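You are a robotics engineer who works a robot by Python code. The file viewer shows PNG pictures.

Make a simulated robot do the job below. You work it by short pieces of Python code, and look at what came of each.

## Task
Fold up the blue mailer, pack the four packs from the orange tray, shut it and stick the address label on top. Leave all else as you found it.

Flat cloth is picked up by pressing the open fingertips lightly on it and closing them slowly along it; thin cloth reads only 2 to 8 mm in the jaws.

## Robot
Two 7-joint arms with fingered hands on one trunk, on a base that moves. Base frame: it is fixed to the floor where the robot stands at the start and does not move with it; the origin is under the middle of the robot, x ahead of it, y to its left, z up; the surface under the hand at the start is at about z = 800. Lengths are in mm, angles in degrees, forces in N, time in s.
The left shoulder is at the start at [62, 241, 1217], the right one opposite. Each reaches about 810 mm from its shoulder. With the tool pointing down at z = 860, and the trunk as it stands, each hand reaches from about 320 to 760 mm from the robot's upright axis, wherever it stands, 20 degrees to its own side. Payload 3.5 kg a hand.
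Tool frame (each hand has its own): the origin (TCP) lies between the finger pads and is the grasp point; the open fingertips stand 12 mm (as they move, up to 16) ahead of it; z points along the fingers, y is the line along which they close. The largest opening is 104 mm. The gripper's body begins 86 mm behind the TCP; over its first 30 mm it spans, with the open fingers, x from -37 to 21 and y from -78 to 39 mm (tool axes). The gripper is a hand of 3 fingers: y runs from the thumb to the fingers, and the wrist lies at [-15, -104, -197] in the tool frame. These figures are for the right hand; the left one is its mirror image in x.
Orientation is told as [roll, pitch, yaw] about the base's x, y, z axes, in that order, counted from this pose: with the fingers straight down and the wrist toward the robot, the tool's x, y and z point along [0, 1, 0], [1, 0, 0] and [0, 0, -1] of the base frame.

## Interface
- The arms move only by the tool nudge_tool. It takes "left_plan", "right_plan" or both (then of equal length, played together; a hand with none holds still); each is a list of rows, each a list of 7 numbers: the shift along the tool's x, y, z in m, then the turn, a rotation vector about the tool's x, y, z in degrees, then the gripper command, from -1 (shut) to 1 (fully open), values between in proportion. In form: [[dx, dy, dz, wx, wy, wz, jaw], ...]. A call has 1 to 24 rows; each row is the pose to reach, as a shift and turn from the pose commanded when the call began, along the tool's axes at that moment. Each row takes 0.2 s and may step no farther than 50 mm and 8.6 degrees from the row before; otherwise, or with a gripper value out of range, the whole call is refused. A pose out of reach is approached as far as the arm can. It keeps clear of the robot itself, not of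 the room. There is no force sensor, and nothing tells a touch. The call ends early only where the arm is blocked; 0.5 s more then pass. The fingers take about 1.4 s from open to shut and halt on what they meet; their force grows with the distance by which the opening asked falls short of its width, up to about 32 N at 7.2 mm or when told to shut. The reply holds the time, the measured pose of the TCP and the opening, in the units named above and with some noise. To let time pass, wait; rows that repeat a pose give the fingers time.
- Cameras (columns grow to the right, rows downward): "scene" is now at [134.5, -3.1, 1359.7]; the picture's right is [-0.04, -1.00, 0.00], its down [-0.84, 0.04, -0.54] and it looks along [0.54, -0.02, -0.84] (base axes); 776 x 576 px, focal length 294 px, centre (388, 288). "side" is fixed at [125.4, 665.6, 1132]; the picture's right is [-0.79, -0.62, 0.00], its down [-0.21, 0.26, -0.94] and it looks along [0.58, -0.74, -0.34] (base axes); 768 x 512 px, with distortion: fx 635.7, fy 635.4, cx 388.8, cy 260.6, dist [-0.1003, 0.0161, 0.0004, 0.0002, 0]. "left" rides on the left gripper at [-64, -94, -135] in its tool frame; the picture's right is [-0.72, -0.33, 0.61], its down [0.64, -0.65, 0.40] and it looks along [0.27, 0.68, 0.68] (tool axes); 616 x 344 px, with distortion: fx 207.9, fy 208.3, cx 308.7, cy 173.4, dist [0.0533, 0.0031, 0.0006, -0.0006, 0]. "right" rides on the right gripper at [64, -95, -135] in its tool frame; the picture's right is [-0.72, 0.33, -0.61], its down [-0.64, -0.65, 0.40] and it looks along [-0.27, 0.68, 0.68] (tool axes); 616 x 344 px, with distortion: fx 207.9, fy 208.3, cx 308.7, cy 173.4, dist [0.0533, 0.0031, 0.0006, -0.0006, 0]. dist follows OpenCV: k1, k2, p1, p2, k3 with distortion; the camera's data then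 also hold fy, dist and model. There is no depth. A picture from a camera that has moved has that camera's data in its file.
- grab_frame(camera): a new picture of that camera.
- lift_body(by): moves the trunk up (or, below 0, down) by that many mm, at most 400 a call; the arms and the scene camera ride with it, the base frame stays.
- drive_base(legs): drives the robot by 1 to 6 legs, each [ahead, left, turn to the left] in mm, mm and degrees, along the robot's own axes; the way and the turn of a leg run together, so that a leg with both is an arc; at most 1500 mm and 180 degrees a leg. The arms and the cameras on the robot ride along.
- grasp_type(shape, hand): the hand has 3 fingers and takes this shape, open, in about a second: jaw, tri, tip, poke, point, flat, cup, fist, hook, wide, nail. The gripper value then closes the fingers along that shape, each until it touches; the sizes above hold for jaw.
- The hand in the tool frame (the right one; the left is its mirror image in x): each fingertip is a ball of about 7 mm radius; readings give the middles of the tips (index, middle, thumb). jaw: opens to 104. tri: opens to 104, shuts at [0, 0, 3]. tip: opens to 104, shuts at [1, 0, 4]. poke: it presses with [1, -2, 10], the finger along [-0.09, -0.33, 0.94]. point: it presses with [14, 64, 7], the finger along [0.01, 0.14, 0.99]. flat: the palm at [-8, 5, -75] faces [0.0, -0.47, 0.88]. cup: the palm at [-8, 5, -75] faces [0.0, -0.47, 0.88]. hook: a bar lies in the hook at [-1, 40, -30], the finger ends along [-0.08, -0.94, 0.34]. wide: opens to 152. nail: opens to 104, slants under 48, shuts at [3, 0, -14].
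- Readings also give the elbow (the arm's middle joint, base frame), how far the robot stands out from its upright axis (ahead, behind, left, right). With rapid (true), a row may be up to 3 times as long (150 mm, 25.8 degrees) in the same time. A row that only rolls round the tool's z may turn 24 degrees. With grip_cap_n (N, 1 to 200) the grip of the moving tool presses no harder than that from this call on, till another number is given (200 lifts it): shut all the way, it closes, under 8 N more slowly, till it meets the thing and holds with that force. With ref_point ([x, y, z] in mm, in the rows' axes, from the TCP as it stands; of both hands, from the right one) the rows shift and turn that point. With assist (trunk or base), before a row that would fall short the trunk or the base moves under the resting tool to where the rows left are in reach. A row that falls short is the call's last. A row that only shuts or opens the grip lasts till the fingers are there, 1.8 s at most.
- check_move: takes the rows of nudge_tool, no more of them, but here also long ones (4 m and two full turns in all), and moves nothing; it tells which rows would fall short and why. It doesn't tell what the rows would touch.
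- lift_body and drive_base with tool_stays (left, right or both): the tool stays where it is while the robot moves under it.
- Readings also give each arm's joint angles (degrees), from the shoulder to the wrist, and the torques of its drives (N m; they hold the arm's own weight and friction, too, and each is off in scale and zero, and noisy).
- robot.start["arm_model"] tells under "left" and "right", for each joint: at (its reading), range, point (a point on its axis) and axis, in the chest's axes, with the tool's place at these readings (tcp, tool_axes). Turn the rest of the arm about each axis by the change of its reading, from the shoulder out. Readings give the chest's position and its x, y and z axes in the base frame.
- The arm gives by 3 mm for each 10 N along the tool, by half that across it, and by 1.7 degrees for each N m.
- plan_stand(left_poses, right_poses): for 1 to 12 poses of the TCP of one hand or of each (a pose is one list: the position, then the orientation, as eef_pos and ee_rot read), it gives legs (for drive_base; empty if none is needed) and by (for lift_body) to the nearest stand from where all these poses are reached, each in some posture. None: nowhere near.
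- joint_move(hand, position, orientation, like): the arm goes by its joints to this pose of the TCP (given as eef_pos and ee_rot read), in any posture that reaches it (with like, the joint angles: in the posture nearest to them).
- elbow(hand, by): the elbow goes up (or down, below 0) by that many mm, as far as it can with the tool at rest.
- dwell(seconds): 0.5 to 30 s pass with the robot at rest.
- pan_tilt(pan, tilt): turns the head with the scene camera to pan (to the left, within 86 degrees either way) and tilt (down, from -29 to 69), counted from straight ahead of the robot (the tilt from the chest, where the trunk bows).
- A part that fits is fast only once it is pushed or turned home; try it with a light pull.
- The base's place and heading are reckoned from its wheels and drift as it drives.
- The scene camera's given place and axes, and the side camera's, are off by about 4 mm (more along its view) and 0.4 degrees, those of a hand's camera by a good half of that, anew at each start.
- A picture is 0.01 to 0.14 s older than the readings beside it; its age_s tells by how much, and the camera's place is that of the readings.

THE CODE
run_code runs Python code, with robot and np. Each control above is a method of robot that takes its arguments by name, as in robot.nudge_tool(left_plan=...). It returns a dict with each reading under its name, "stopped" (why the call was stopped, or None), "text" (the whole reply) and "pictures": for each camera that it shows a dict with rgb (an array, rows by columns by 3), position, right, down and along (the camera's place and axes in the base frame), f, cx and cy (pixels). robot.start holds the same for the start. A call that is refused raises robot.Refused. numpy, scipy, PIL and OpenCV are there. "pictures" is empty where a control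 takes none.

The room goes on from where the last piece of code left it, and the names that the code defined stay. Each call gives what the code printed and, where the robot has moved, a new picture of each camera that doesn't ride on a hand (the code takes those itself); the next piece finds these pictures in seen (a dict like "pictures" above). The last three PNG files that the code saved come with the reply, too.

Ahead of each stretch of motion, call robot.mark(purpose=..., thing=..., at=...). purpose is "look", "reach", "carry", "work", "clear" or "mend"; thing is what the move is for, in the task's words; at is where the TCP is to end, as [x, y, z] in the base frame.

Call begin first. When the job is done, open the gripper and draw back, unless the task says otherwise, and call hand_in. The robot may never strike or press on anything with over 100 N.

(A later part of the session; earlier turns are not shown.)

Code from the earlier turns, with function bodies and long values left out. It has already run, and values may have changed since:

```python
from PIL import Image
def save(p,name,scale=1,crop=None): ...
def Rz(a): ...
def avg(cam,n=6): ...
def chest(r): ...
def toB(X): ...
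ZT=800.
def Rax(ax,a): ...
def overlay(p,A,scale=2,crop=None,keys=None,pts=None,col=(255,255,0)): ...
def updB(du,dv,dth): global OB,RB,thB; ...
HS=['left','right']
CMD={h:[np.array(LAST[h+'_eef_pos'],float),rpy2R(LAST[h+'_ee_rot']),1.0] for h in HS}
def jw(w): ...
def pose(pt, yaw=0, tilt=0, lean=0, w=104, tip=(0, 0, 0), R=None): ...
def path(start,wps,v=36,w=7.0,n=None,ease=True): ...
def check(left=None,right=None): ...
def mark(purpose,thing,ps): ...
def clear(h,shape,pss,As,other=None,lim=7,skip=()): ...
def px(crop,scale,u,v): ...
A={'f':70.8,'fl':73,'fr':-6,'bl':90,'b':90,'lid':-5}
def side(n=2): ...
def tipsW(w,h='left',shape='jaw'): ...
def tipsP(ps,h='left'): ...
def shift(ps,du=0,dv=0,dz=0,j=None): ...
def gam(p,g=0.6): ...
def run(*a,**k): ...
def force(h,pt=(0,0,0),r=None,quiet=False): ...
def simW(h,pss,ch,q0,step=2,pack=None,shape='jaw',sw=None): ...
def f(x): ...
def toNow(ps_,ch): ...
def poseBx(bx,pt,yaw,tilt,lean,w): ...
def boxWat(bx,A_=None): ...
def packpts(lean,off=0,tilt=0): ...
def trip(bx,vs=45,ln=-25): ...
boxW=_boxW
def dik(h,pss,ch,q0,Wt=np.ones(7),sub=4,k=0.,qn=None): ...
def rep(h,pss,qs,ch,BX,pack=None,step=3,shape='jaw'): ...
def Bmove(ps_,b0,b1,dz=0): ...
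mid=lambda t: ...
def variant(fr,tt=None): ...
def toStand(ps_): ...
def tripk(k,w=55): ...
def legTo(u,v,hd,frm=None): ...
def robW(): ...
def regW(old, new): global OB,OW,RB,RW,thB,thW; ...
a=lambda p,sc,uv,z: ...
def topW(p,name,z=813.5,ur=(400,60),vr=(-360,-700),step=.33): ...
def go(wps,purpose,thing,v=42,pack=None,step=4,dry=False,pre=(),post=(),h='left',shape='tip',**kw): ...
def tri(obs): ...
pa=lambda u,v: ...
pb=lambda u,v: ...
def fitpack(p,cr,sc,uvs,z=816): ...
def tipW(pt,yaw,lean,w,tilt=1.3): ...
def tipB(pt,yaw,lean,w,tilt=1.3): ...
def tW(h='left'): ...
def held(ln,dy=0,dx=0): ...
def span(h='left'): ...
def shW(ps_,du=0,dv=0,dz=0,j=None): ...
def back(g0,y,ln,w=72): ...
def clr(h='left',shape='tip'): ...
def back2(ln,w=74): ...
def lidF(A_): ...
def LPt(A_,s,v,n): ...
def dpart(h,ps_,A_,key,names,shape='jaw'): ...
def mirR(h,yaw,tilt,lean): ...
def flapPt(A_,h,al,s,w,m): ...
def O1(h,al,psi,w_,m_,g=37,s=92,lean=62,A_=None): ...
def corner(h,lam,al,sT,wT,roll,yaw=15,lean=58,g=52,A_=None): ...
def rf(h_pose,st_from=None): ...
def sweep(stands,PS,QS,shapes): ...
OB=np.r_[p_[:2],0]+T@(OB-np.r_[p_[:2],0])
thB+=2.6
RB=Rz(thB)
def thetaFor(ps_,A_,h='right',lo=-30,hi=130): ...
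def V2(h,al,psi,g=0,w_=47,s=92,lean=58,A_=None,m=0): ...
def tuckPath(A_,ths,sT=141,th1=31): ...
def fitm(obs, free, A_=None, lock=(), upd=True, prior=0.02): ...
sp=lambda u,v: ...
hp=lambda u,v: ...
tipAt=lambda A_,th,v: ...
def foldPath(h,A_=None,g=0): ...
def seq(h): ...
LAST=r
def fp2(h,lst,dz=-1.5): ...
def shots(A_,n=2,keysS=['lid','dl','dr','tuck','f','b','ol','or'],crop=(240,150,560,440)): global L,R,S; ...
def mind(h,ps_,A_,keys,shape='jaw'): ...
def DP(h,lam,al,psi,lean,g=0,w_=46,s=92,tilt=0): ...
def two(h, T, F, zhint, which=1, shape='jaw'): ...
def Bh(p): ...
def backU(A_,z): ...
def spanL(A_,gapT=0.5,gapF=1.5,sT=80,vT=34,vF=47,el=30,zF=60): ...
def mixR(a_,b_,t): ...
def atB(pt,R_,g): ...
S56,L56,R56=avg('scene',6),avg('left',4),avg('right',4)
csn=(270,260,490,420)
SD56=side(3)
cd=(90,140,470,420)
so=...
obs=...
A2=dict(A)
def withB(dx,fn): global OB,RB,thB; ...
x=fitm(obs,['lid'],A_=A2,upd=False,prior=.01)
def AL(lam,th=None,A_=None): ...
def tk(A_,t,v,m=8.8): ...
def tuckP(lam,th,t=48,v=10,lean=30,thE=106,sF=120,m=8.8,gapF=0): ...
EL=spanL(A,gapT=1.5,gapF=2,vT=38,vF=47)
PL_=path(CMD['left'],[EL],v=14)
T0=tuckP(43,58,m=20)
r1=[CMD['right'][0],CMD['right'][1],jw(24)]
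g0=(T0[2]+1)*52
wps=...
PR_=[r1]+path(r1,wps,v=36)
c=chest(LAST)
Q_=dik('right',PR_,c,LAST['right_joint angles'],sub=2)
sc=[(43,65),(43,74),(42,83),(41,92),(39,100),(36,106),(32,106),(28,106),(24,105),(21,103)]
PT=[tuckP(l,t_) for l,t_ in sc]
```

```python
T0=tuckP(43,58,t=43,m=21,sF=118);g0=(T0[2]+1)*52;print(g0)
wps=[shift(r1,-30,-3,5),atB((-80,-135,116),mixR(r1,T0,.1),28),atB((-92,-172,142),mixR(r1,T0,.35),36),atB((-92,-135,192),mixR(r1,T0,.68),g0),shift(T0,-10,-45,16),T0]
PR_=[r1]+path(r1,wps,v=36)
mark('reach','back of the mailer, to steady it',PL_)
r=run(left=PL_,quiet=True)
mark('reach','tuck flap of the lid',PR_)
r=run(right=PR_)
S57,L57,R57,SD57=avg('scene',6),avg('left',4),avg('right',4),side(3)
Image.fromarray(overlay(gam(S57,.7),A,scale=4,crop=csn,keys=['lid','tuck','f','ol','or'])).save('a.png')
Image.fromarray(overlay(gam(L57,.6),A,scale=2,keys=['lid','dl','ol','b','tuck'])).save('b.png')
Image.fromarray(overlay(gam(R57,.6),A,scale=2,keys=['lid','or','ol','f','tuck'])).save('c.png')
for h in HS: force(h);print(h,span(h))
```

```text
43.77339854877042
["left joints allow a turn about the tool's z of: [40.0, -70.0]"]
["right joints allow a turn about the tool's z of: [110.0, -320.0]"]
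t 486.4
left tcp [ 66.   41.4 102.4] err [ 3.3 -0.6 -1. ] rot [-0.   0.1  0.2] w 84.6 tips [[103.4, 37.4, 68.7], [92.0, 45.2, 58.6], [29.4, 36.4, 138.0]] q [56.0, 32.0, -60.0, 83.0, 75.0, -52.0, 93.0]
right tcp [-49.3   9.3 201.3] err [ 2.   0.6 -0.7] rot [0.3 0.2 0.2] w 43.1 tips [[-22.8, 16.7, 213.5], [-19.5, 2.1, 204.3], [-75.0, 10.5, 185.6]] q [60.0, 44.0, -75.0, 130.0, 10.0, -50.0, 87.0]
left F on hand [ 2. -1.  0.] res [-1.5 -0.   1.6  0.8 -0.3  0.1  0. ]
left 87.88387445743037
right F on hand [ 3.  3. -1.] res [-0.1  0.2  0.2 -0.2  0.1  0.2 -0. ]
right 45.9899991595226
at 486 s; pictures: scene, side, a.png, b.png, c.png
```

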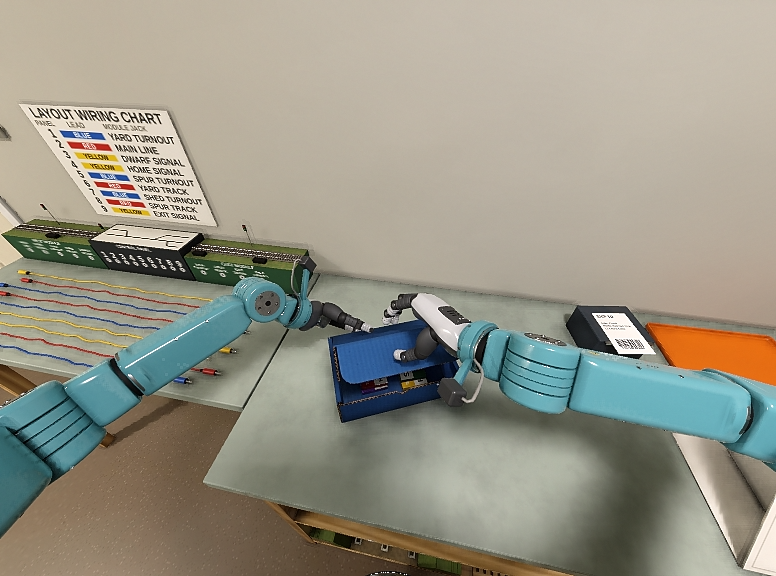

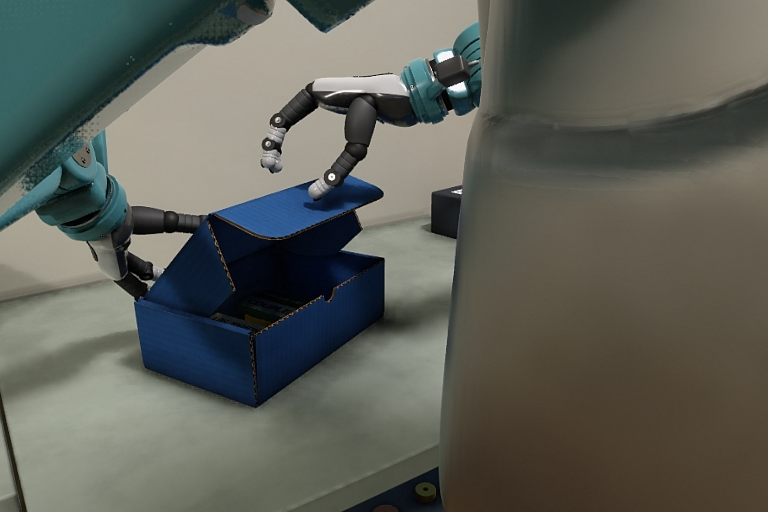

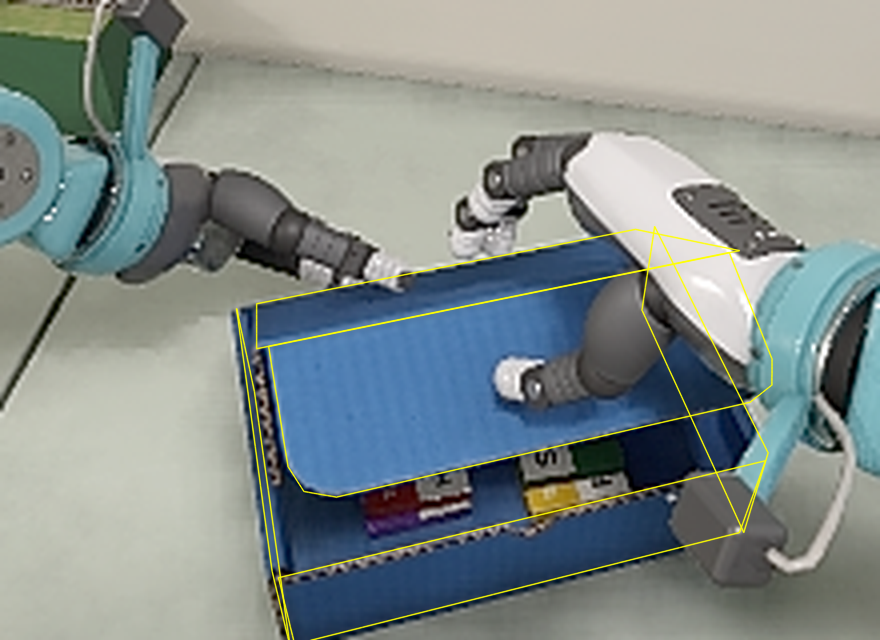

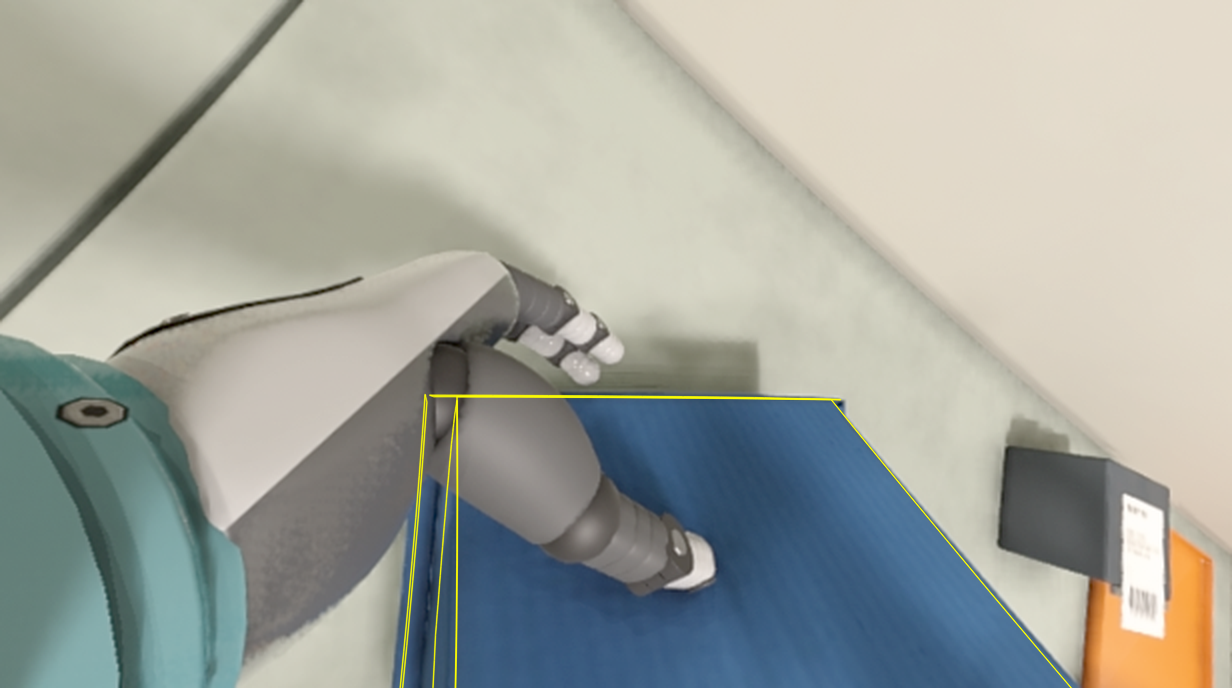

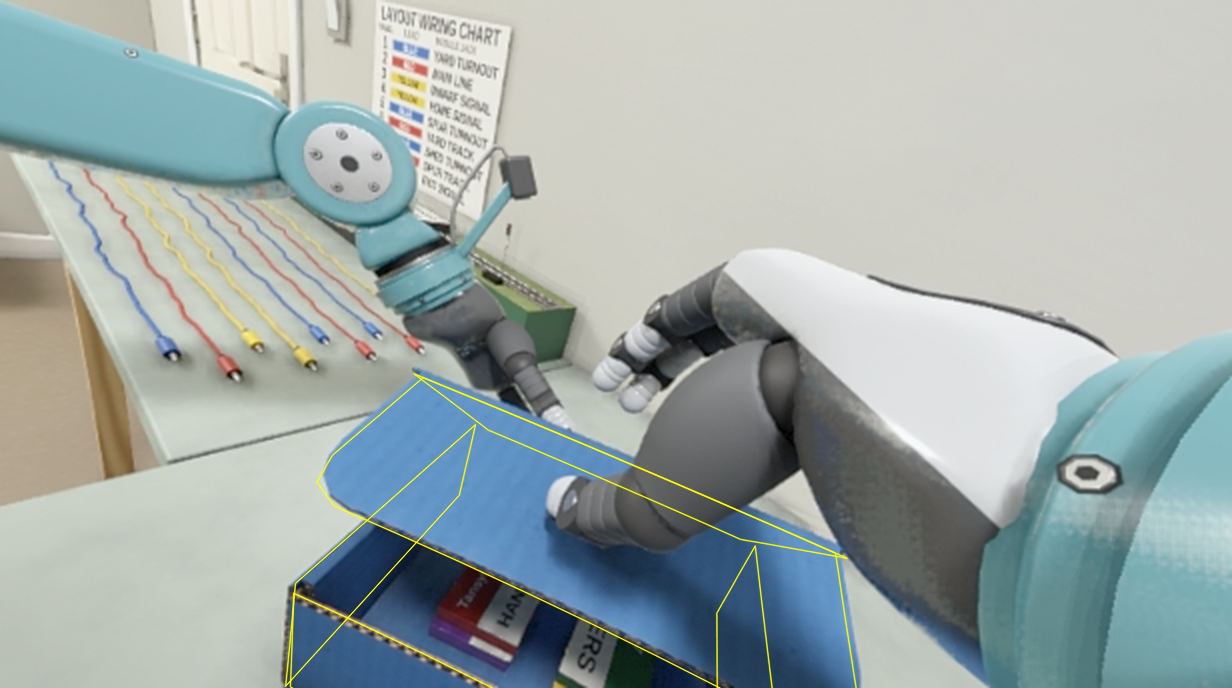

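```python
def tp(l,t_): return shift(tuckP(l,t_,t=43,sF=118),-1.5,0,0,j=CMD['right'][2])
sc=[(43,58),(43,66),(43,75),(42,84),(41,93),(39,101),(36,106),(33,107)]
PT=[tp(*x) for x in sc]
PL_=[shift(CMD['left'],-2.5,0,1.5),shift(CMD['left'],-4.5,0,2.5)]
mark('work','tuck flap of the lid',PT)
r=run(left=PL_,right=PT)
S58,L58,R58,SD58=avg('scene',5),avg('left',3),avg('right',3),side(3)
A2=AL(33,107)
Image.fromarray(withB((-5.4,1.8,.3),lambda:overlay(gam(SD58,.7),A2,scale=3,crop=cd,keys=['lid','tuck','f','ol']))).save('a.png')
Image.fromarray(overlay(gam(L58,.6),A2,scale=2,keys=['lid','ol','b'])).save('b.png')
Image.fromarray(overlay(gam(R58,.6),A2,scale=2,keys=['lid','f','tuck'])).save('c.png')
for h in HS: force(h);print(h,span(h))
```

```text
["left joints allow a turn about the tool's z of: [40.0, -70.0]", "right joints allow a turn about the tool's z of: [100.0, -310.0]"]
t 488.4
left tcp [ 60.9  42.3 105.4] err [ 2.7  0.3 -0.5] rot [-0.  -0.   0.3] w 85.3 tips [[98.4, 38.4, 71.8], [87.0, 46.2, 61.7], [24.3, 37.2, 141.0]] q [56.0, 33.0, -60.0, 85.0, 74.0, -52.0, 94.0]
right tcp [-45.    9.6 138. ] err [0.1 0.9 0.2] rot [0.1 0.2 0.3] w 44.7 tips [[-21.0, 17.0, 154.6], [-15.0, 3.1, 148.2], [-69.7, 10.7, 118.0]] q [43.0, 42.0, -73.0, 122.0, -20.0, -37.0, 94.0]
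left F on hand [ 3. -1. -1.] res [-1.4 -0.   1.4  0.6 -0.3  0.1  0.1]
left 87.88387445743037
right F on hand [-0.  1.  2.] res [-0.4 -0.3  0.4  0.2  0.  -0.2 -0.1]
right 47.73316095058298
at 488 s; pictures: scene, side, a.png, b.png, c.png
```

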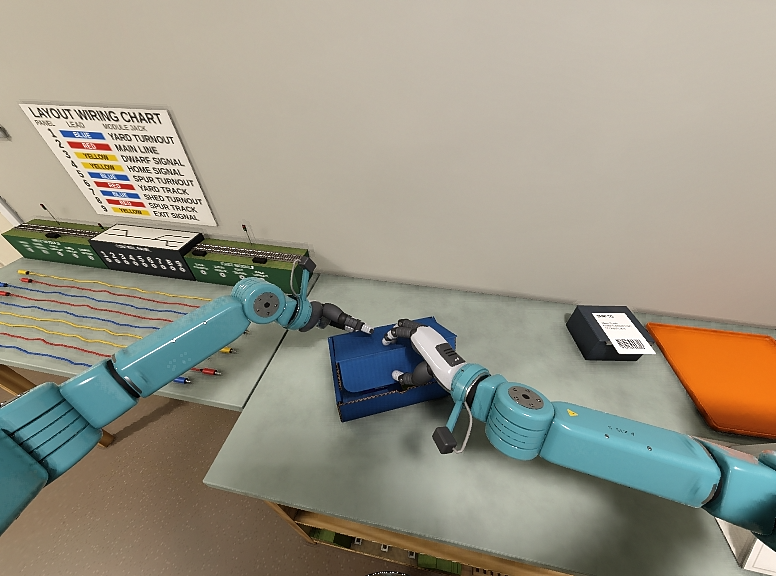

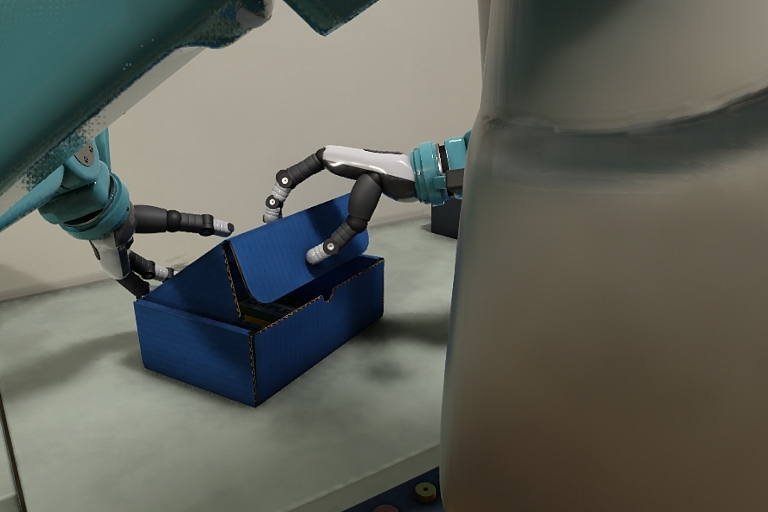

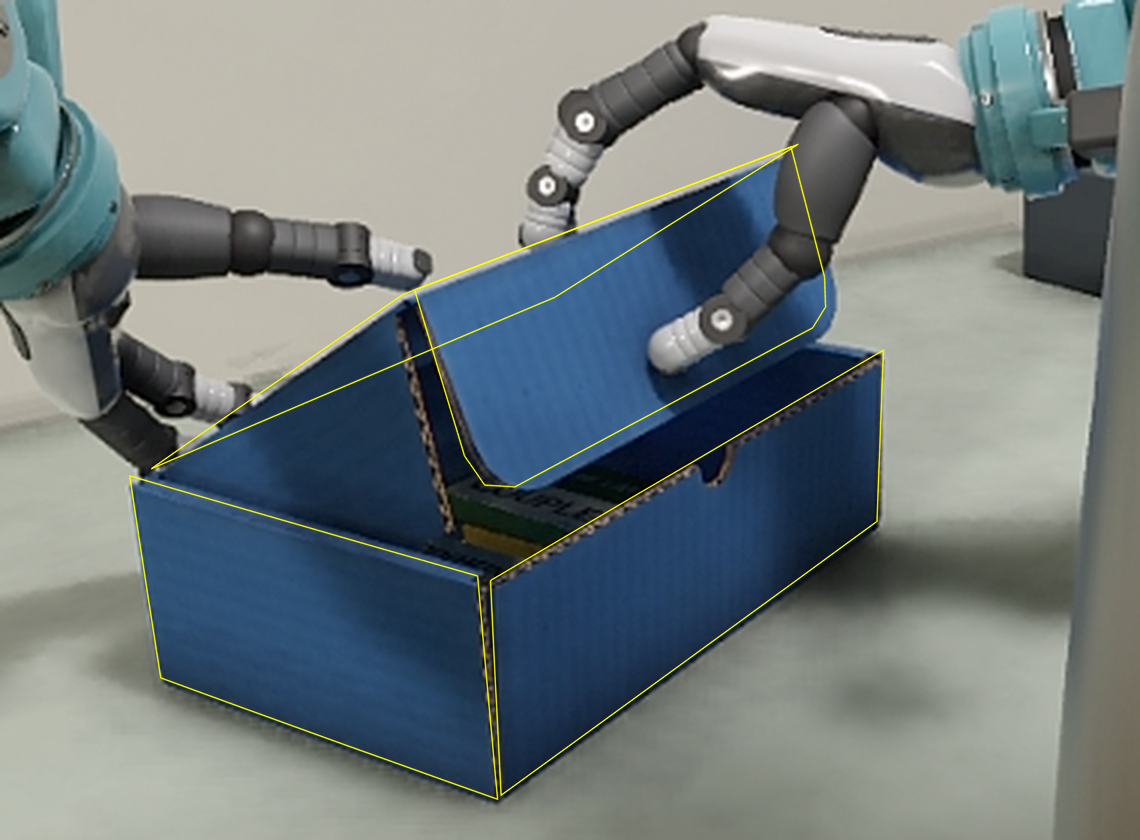

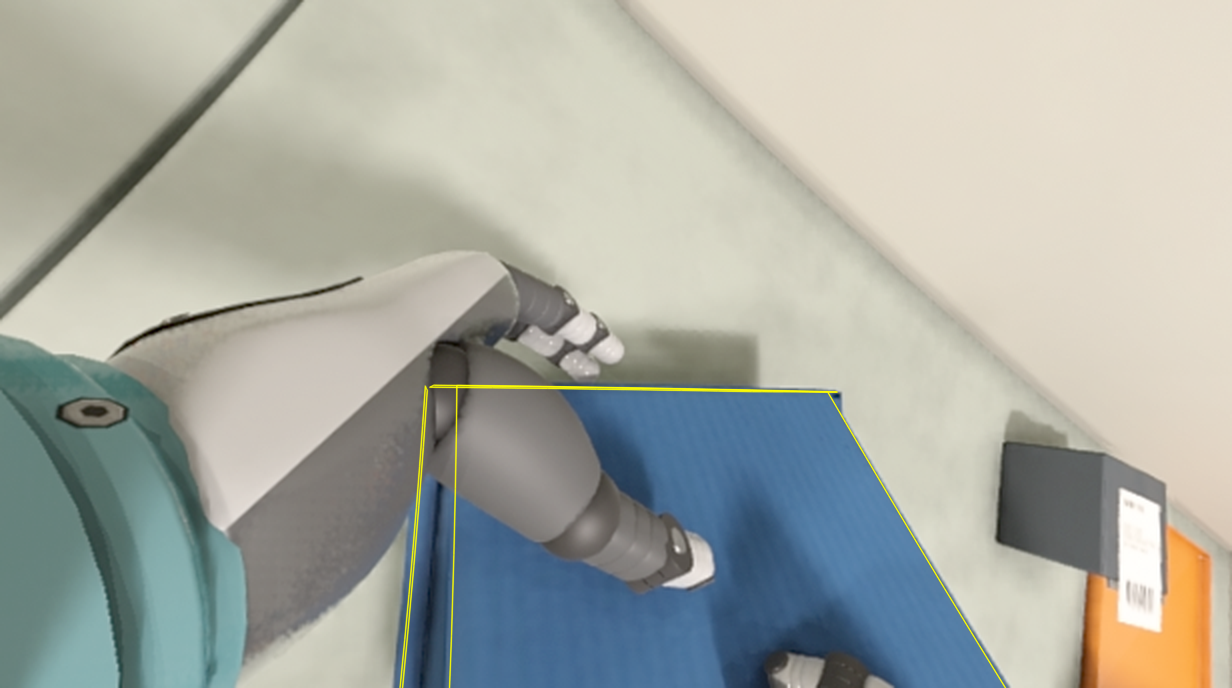

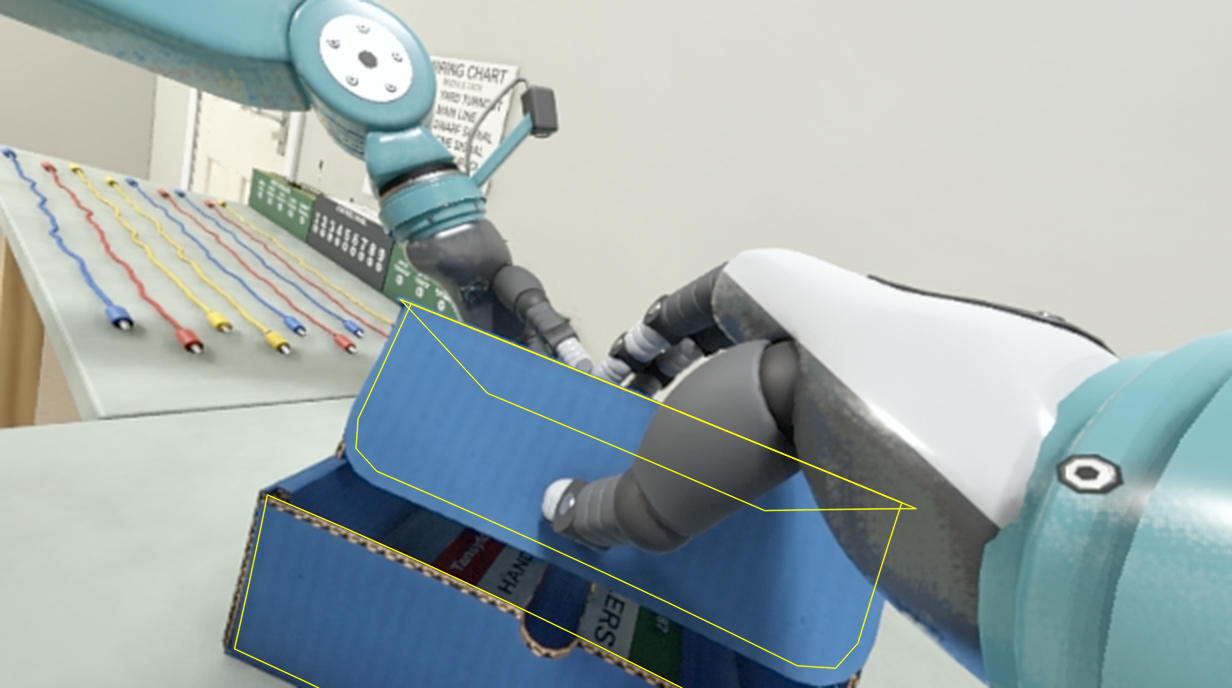

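```python
def tp2(l,t_,du): return shift(tuckP(l,t_,t=43,sF=118),du,0,0,j=CMD['right'][2])
PT=[tp2(31,107,.5),tp2(28,107,1),tp2(25,107,1),tp2(22.5,106,0.5)]
for p_ in PT: print(tipsP(p_,'right').tolist())
mark('work','tuck flap of the lid',PT)
r=run(right=PT)
S59,R59,SD59=avg('scene',5),avg('right',3),side(3)
A2=AL(22.5,104)
save(gam(SD59,.7),'a.png',3,cd)
save(gam(R59,.6),'c.png',2)
for h in HS: force(h);print(h,span(h))
```

```text
[[-21.9, 15.8, 150.7], [-17.0, 0.5, 144.2], [-67.5, 10.0, 113.6]]
[[-25.2, 15.8, 145.3], [-19.9, 0.5, 139.1], [-68.8, 10.0, 105.9]]
[[-28.6, 15.8, 139.7], [-23.0, 0.5, 133.8], [-70.1, 10.0, 98.1]]
[[-32.5, 15.8, 135.2], [-26.6, 0.5, 129.5], [-72.2, 10.0, 91.7]]
["right joints allow a turn about the tool's z of: [110.0, -290.0]"]
t 489.7
left tcp [ 61.   42.3 105.5] err [ 2.8  0.3 -0.4] rot [-0.  -0.1  0.3] w 85.9 tips [[98.5, 38.4, 72.0], [87.1, 46.2, 61.8], [24.3, 37.2, 141.0]] q [56.0, 33.0, -60.0, 85.0, 74.0, -52.0, 94.0]
right tcp [-51.7   9.2 116.5] err [1.2 0.4 1.7] rot [-0.1  0.1  0.3] w 43.1 tips [[-31.2, 16.6, 137.2], [-23.3, 0.4, 131.1], [-70.3, 9.1, 92.6]] q [25.0, 38.0, -62.0, 115.0, -49.0, -25.0, 103.0]
left F on hand [ 4. -3. -2.] res [-1.4  0.1  1.4  0.8 -0.3  0.1  0.2]
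left 87.88387445743037
right F on hand [-1.  1.  2.] res [-0.2 -0.1  0.2  0.   0.1  0.  -0.1]
right 46.32524550722712
at 490 s; pictures: scene, side, a.png, c.png
```

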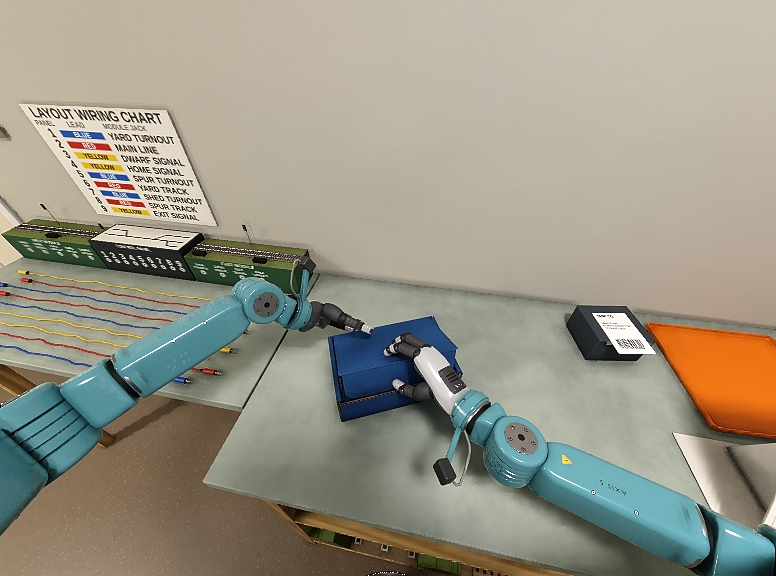

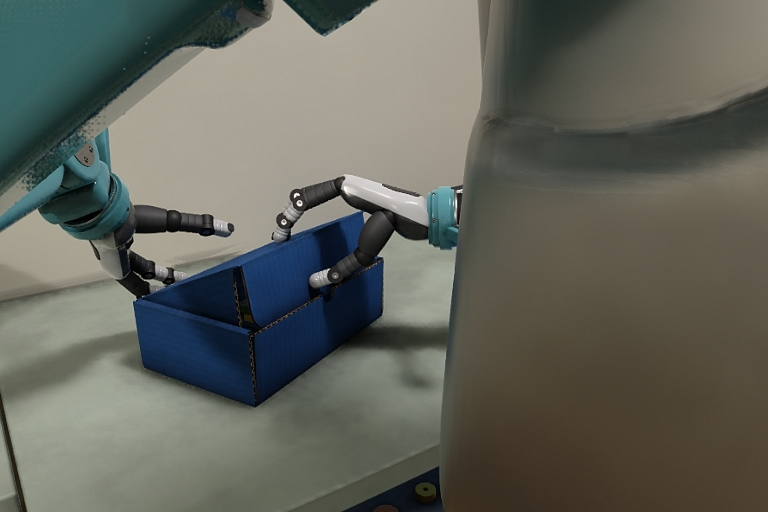

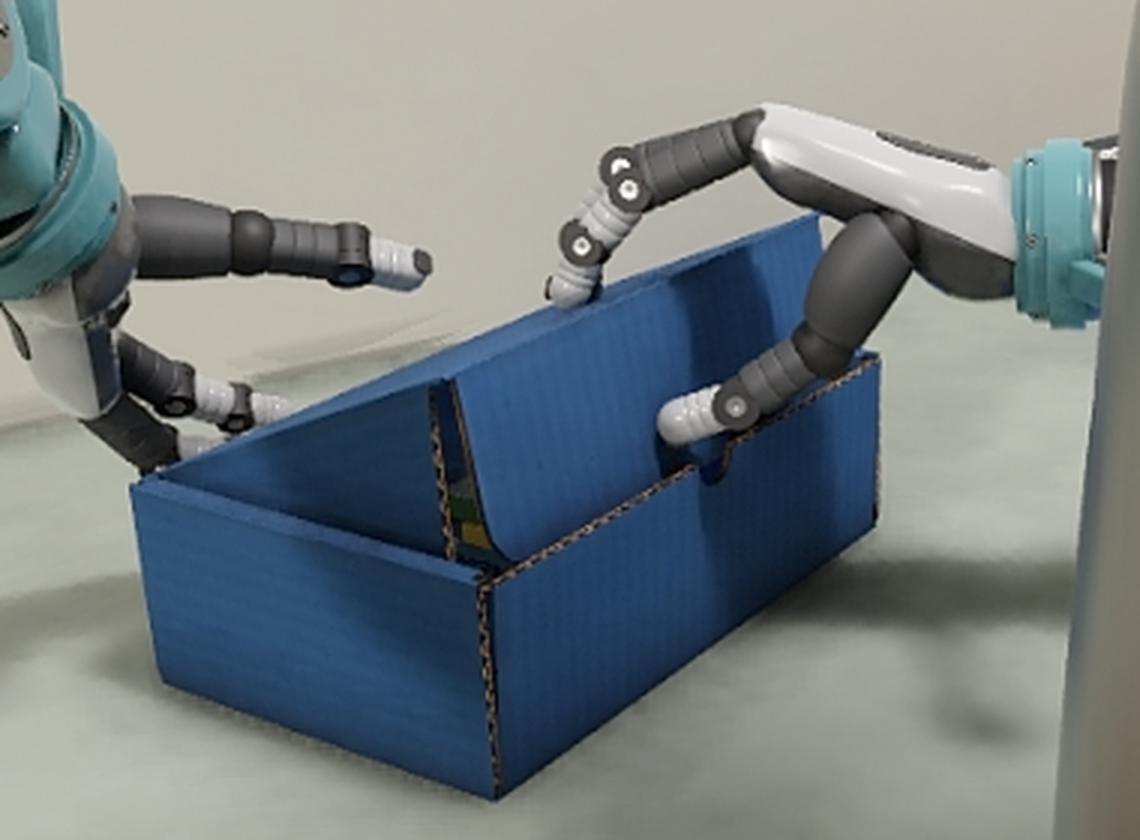

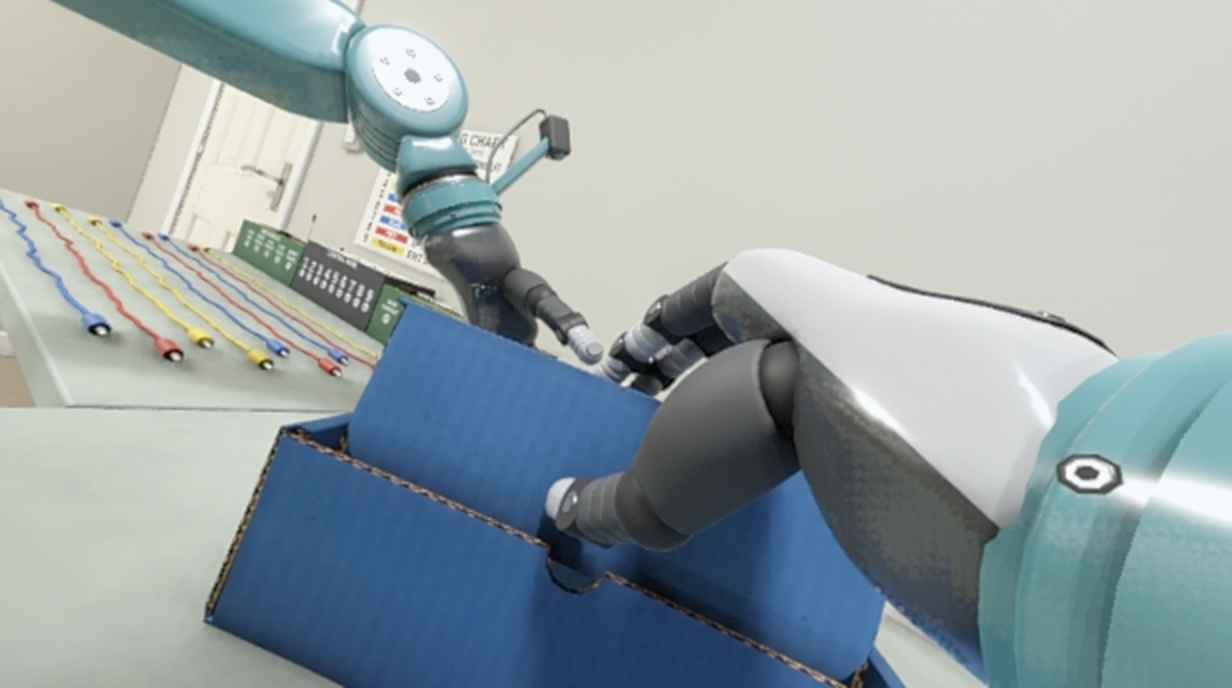

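```python
gR=(CMD['right'][2]+1)*52;mt=tipsW(gR,'right')[1]
R00=RB.T@CMD['right'][1]
def dn(lam,rot,dz=0,sF=116): 
    F=LPt(AL(lam),sF,0.5,-8.5)+[0,0,dz];return pose(F,w=gR,R=Rax([0,1,0],rot)@R00,tip=mt)
sc=[(21,7,0),(19,14,0),(16,21,0),(12,27,0),(7,30,0),(2.5,30,0),(0,30,-1.5),(0,30,-4)]
PT=[dn(*x) for x in sc]
print(tipsP(CMD['right'],'right').tolist())
for x,p_ in zip(sc,PT): print(x,tipsP(p_,'right').tolist(),mind('right',p_,AL(x[0],95),['f','tuck']))
clear('right','jaw',PT,[AL(x[0],95) for x in sc],other=('left','jaw',CMD['left']),lim=5,skip=('lid',))
c=chest(LAST);rep('right',PT,dik('right',PT,c,LAST['right_joint angles'],sub=2),c,boxW(),step=3)
```

```text
[[-32.5, 15.8, 135.2], [-26.6, 0.5, 129.5], [-72.2, 10.0, 91.7]]
(21, 7, 0) [[-31.8, 15.8, 132.4], [-26.6, 0.5, 126.0], [-76.4, 10.0, 94.1]] f:thumbtip 8, tuck:thumbtip -5
(19, 14, 0) [[-32.6, 15.8, 129.2], [-28.3, 0.5, 122.3], [-81.6, 10.0, 96.7]] f:thumbtip 10, tuck:thumbtip 2
(16, 21, 0) [[-34.0, 15.8, 124.1], [-30.5, 0.5, 116.6], [-86.5, 10.0, 97.7]] f:thumbtip 12, tuck:thumbtip 8
(12, 27, 0) [[-35.7, 15.8, 116.7], [-33.1, 0.5, 108.9], [-90.7, 10.0, 95.9]] f:thumbtip 13, tuck:thumbtip 12
(7, 30, 0) [[-37.7, 15.8, 106.9], [-35.5, 0.5, 99.0], [-93.7, 10.0, 89.1]] f:thumbtip 9, tuck:thumbtip 14
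(2.5, 30, 0) [[-39.1, 15.8, 97.9], [-36.9, 0.5, 90.0], [-95.2, 10.0, 80.1]] f:thumbtip 6, tuck:thumbtip 15
(0, 30, -1.5) [[-39.6, 15.8, 91.4], [-37.4, 0.5, 83.5], [-95.6, 10.0, 73.5]] f:thumbtip 6, tuck:thumbtip 15
(0, 30, -4) [[-39.6, 15.8, 88.9], [-37.4, 0.5, 81.0], [-95.6, 10.0, 71.0]] f:thumbtip 6, tuck:thumbtip 16
0 tuck:thumbtip -3
1 tuck:thumbtip 3
0 [ -3 191 915] [ 33  41 -68 119 -32 -32  97] e 0 sw 61 arm board 85 hand box -10
3 [-10 187 908] [ 52  42 -79 122   4 -44  88] e 0 sw 71 arm board 69 hand box -10
6 [-14 185 884] [ 51  42 -80 119   5 -43  88] e 0 sw 72 arm board 71 hand box -15
7 [-14 185 881] [ 50  42 -80 119   5 -42  88] e 0 sw 72 arm board 71 hand box -18
at 490 s; pictures: none, as the robot has not moved
```

```python
sc=[(21,7,0,116),(19,14,0,117),(16,21,0,118),(12,27,0,119),(7,31,0,120),(2.5,33,0,120),(0,33,-1.5,120),(0,33,-4.5,120)]
PT=[dn(*x) for x in sc]
mark('work','lid of the mailer',PT)
r=run(right=PT)
S60,R60,L60,SD60=avg('scene',5),avg('right',3),avg('left',3),side(3)
save(gam(SD60,.7),'a.png',3,cd)
save(gam(L60,.6),'b.png',2)
save(gam(R60,.6),'c.png',2)
for h in HS: force(h);print(h,span(h))
```

```text
["right joints allow a turn about the tool's z of: [120.0, -320.0]"]
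t 491.8
left tcp [ 60.7  42.4 105.3] err [ 2.5  0.3 -0.6] rot [-0.  -0.   0.4] w 85.0 tips [[98.2, 38.5, 71.7], [86.8, 46.3, 61.6], [24.1, 37.2, 140.9]] q [56.0, 33.0, -60.0, 85.0, 74.0, -52.0, 94.0]
right tcp [-70.    8.4  85.2] err [ 1.4 -0.3  2.8] rot [ 0.3 -0.5  0.2] w 42.8 tips [[-41.6, 15.8, 91.7], [-41.5, 0.8, 83.2], [-97.6, 10.0, 76.0]] q [53.0, 42.0, -81.0, 120.0, 10.0, -43.0, 87.0]
left F on hand [ 2. -1. -1.] res [-1.7 -0.1  1.8  0.7 -0.3  0.1  0.1]
left 87.88387445743037
right F on hand [0. 1. 7.] res [-0.  -0.2  0.3  0.1  0.2 -0.2  0.1]
right 45.01956937640605
at 492 s; pictures: scene, side, a.png, b.png, c.png
```

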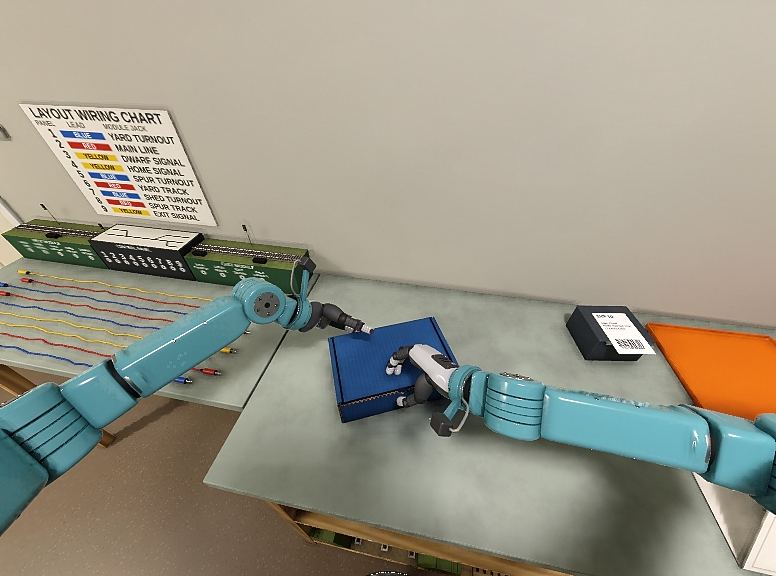

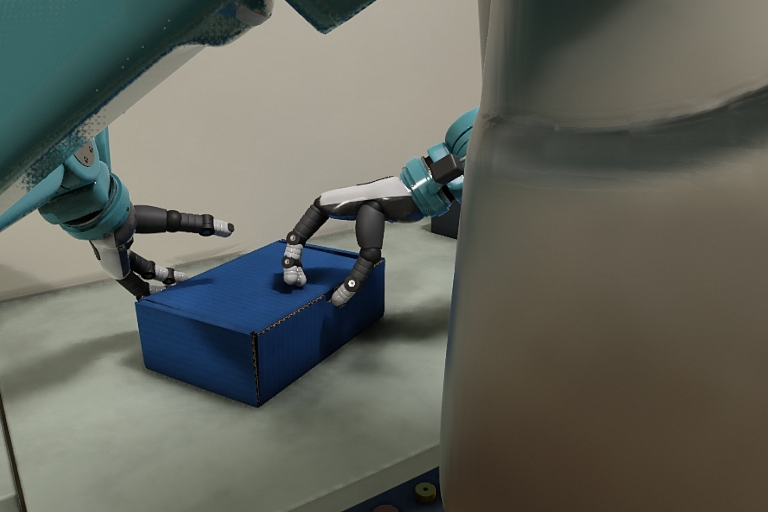

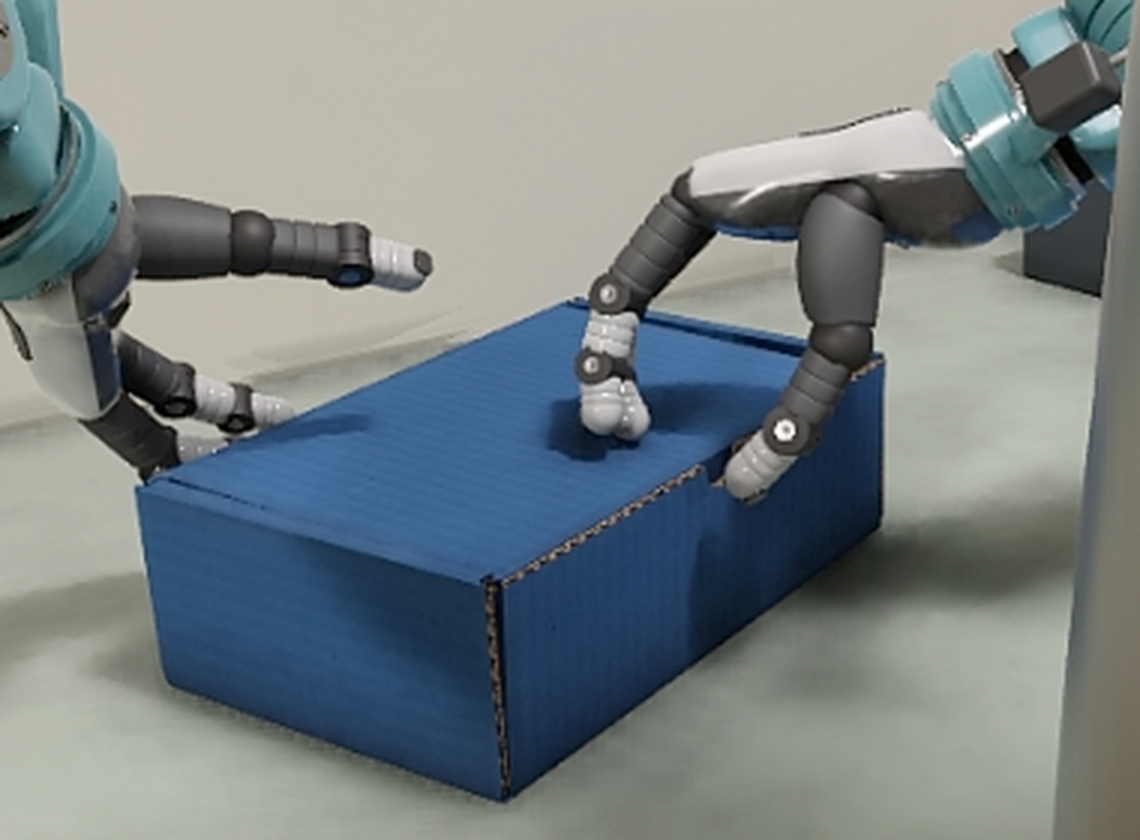

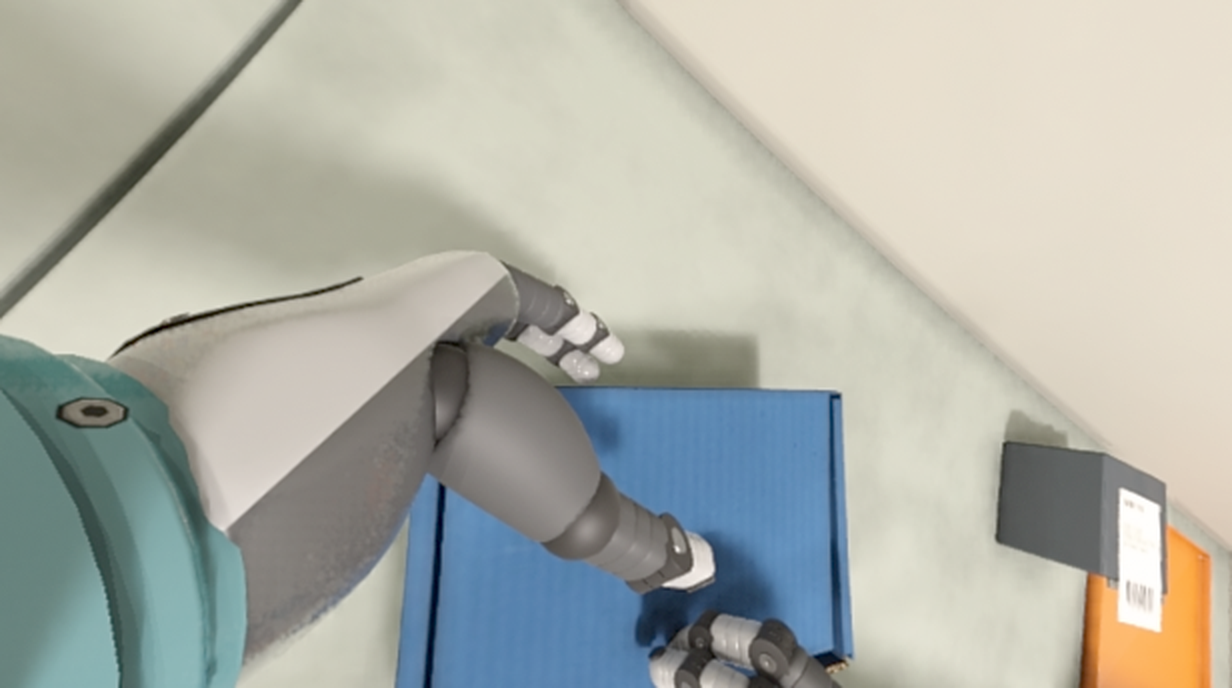

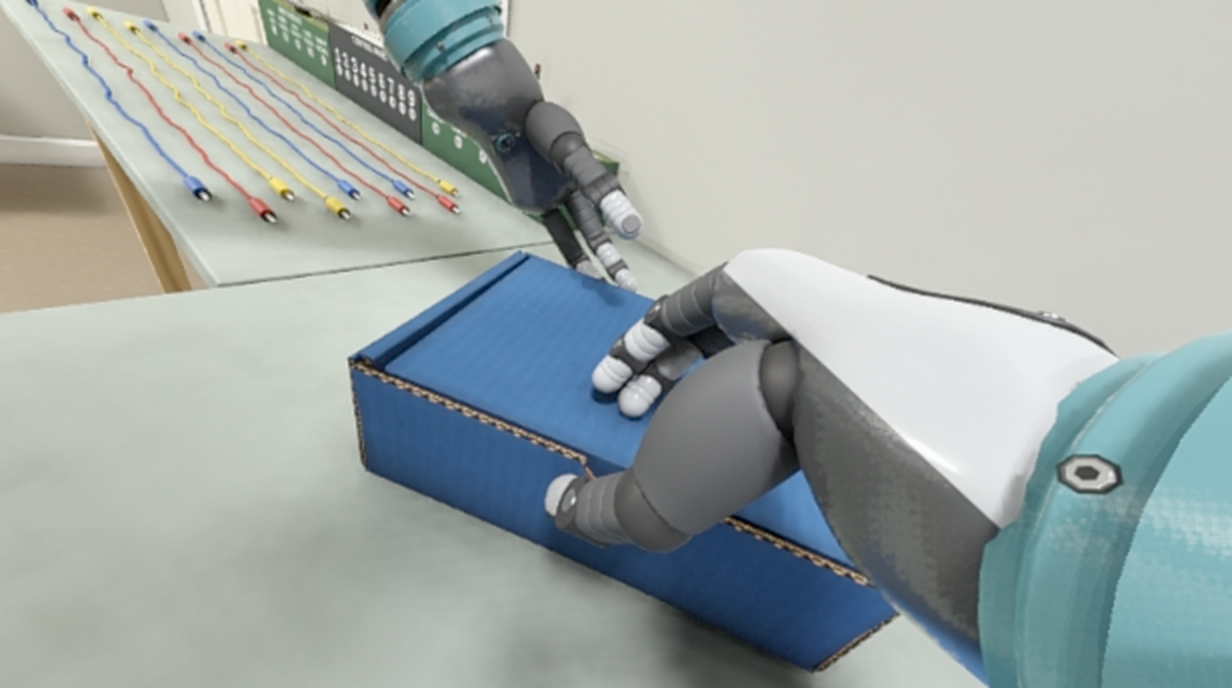

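```python
S60=avg('scene',10)
cS=(555,290,675,375);cL=(485,205,615,335);cR=(370,0,530,120)
save(gam(S60,.8),'a.png',9,cS)
save(gam(L60,.8),'b.png',7,cL)
save(gam(R56,.8),'c.png',7,cR)
```

```text
at 492 s; pictures: a.png, b.png, c.png
```

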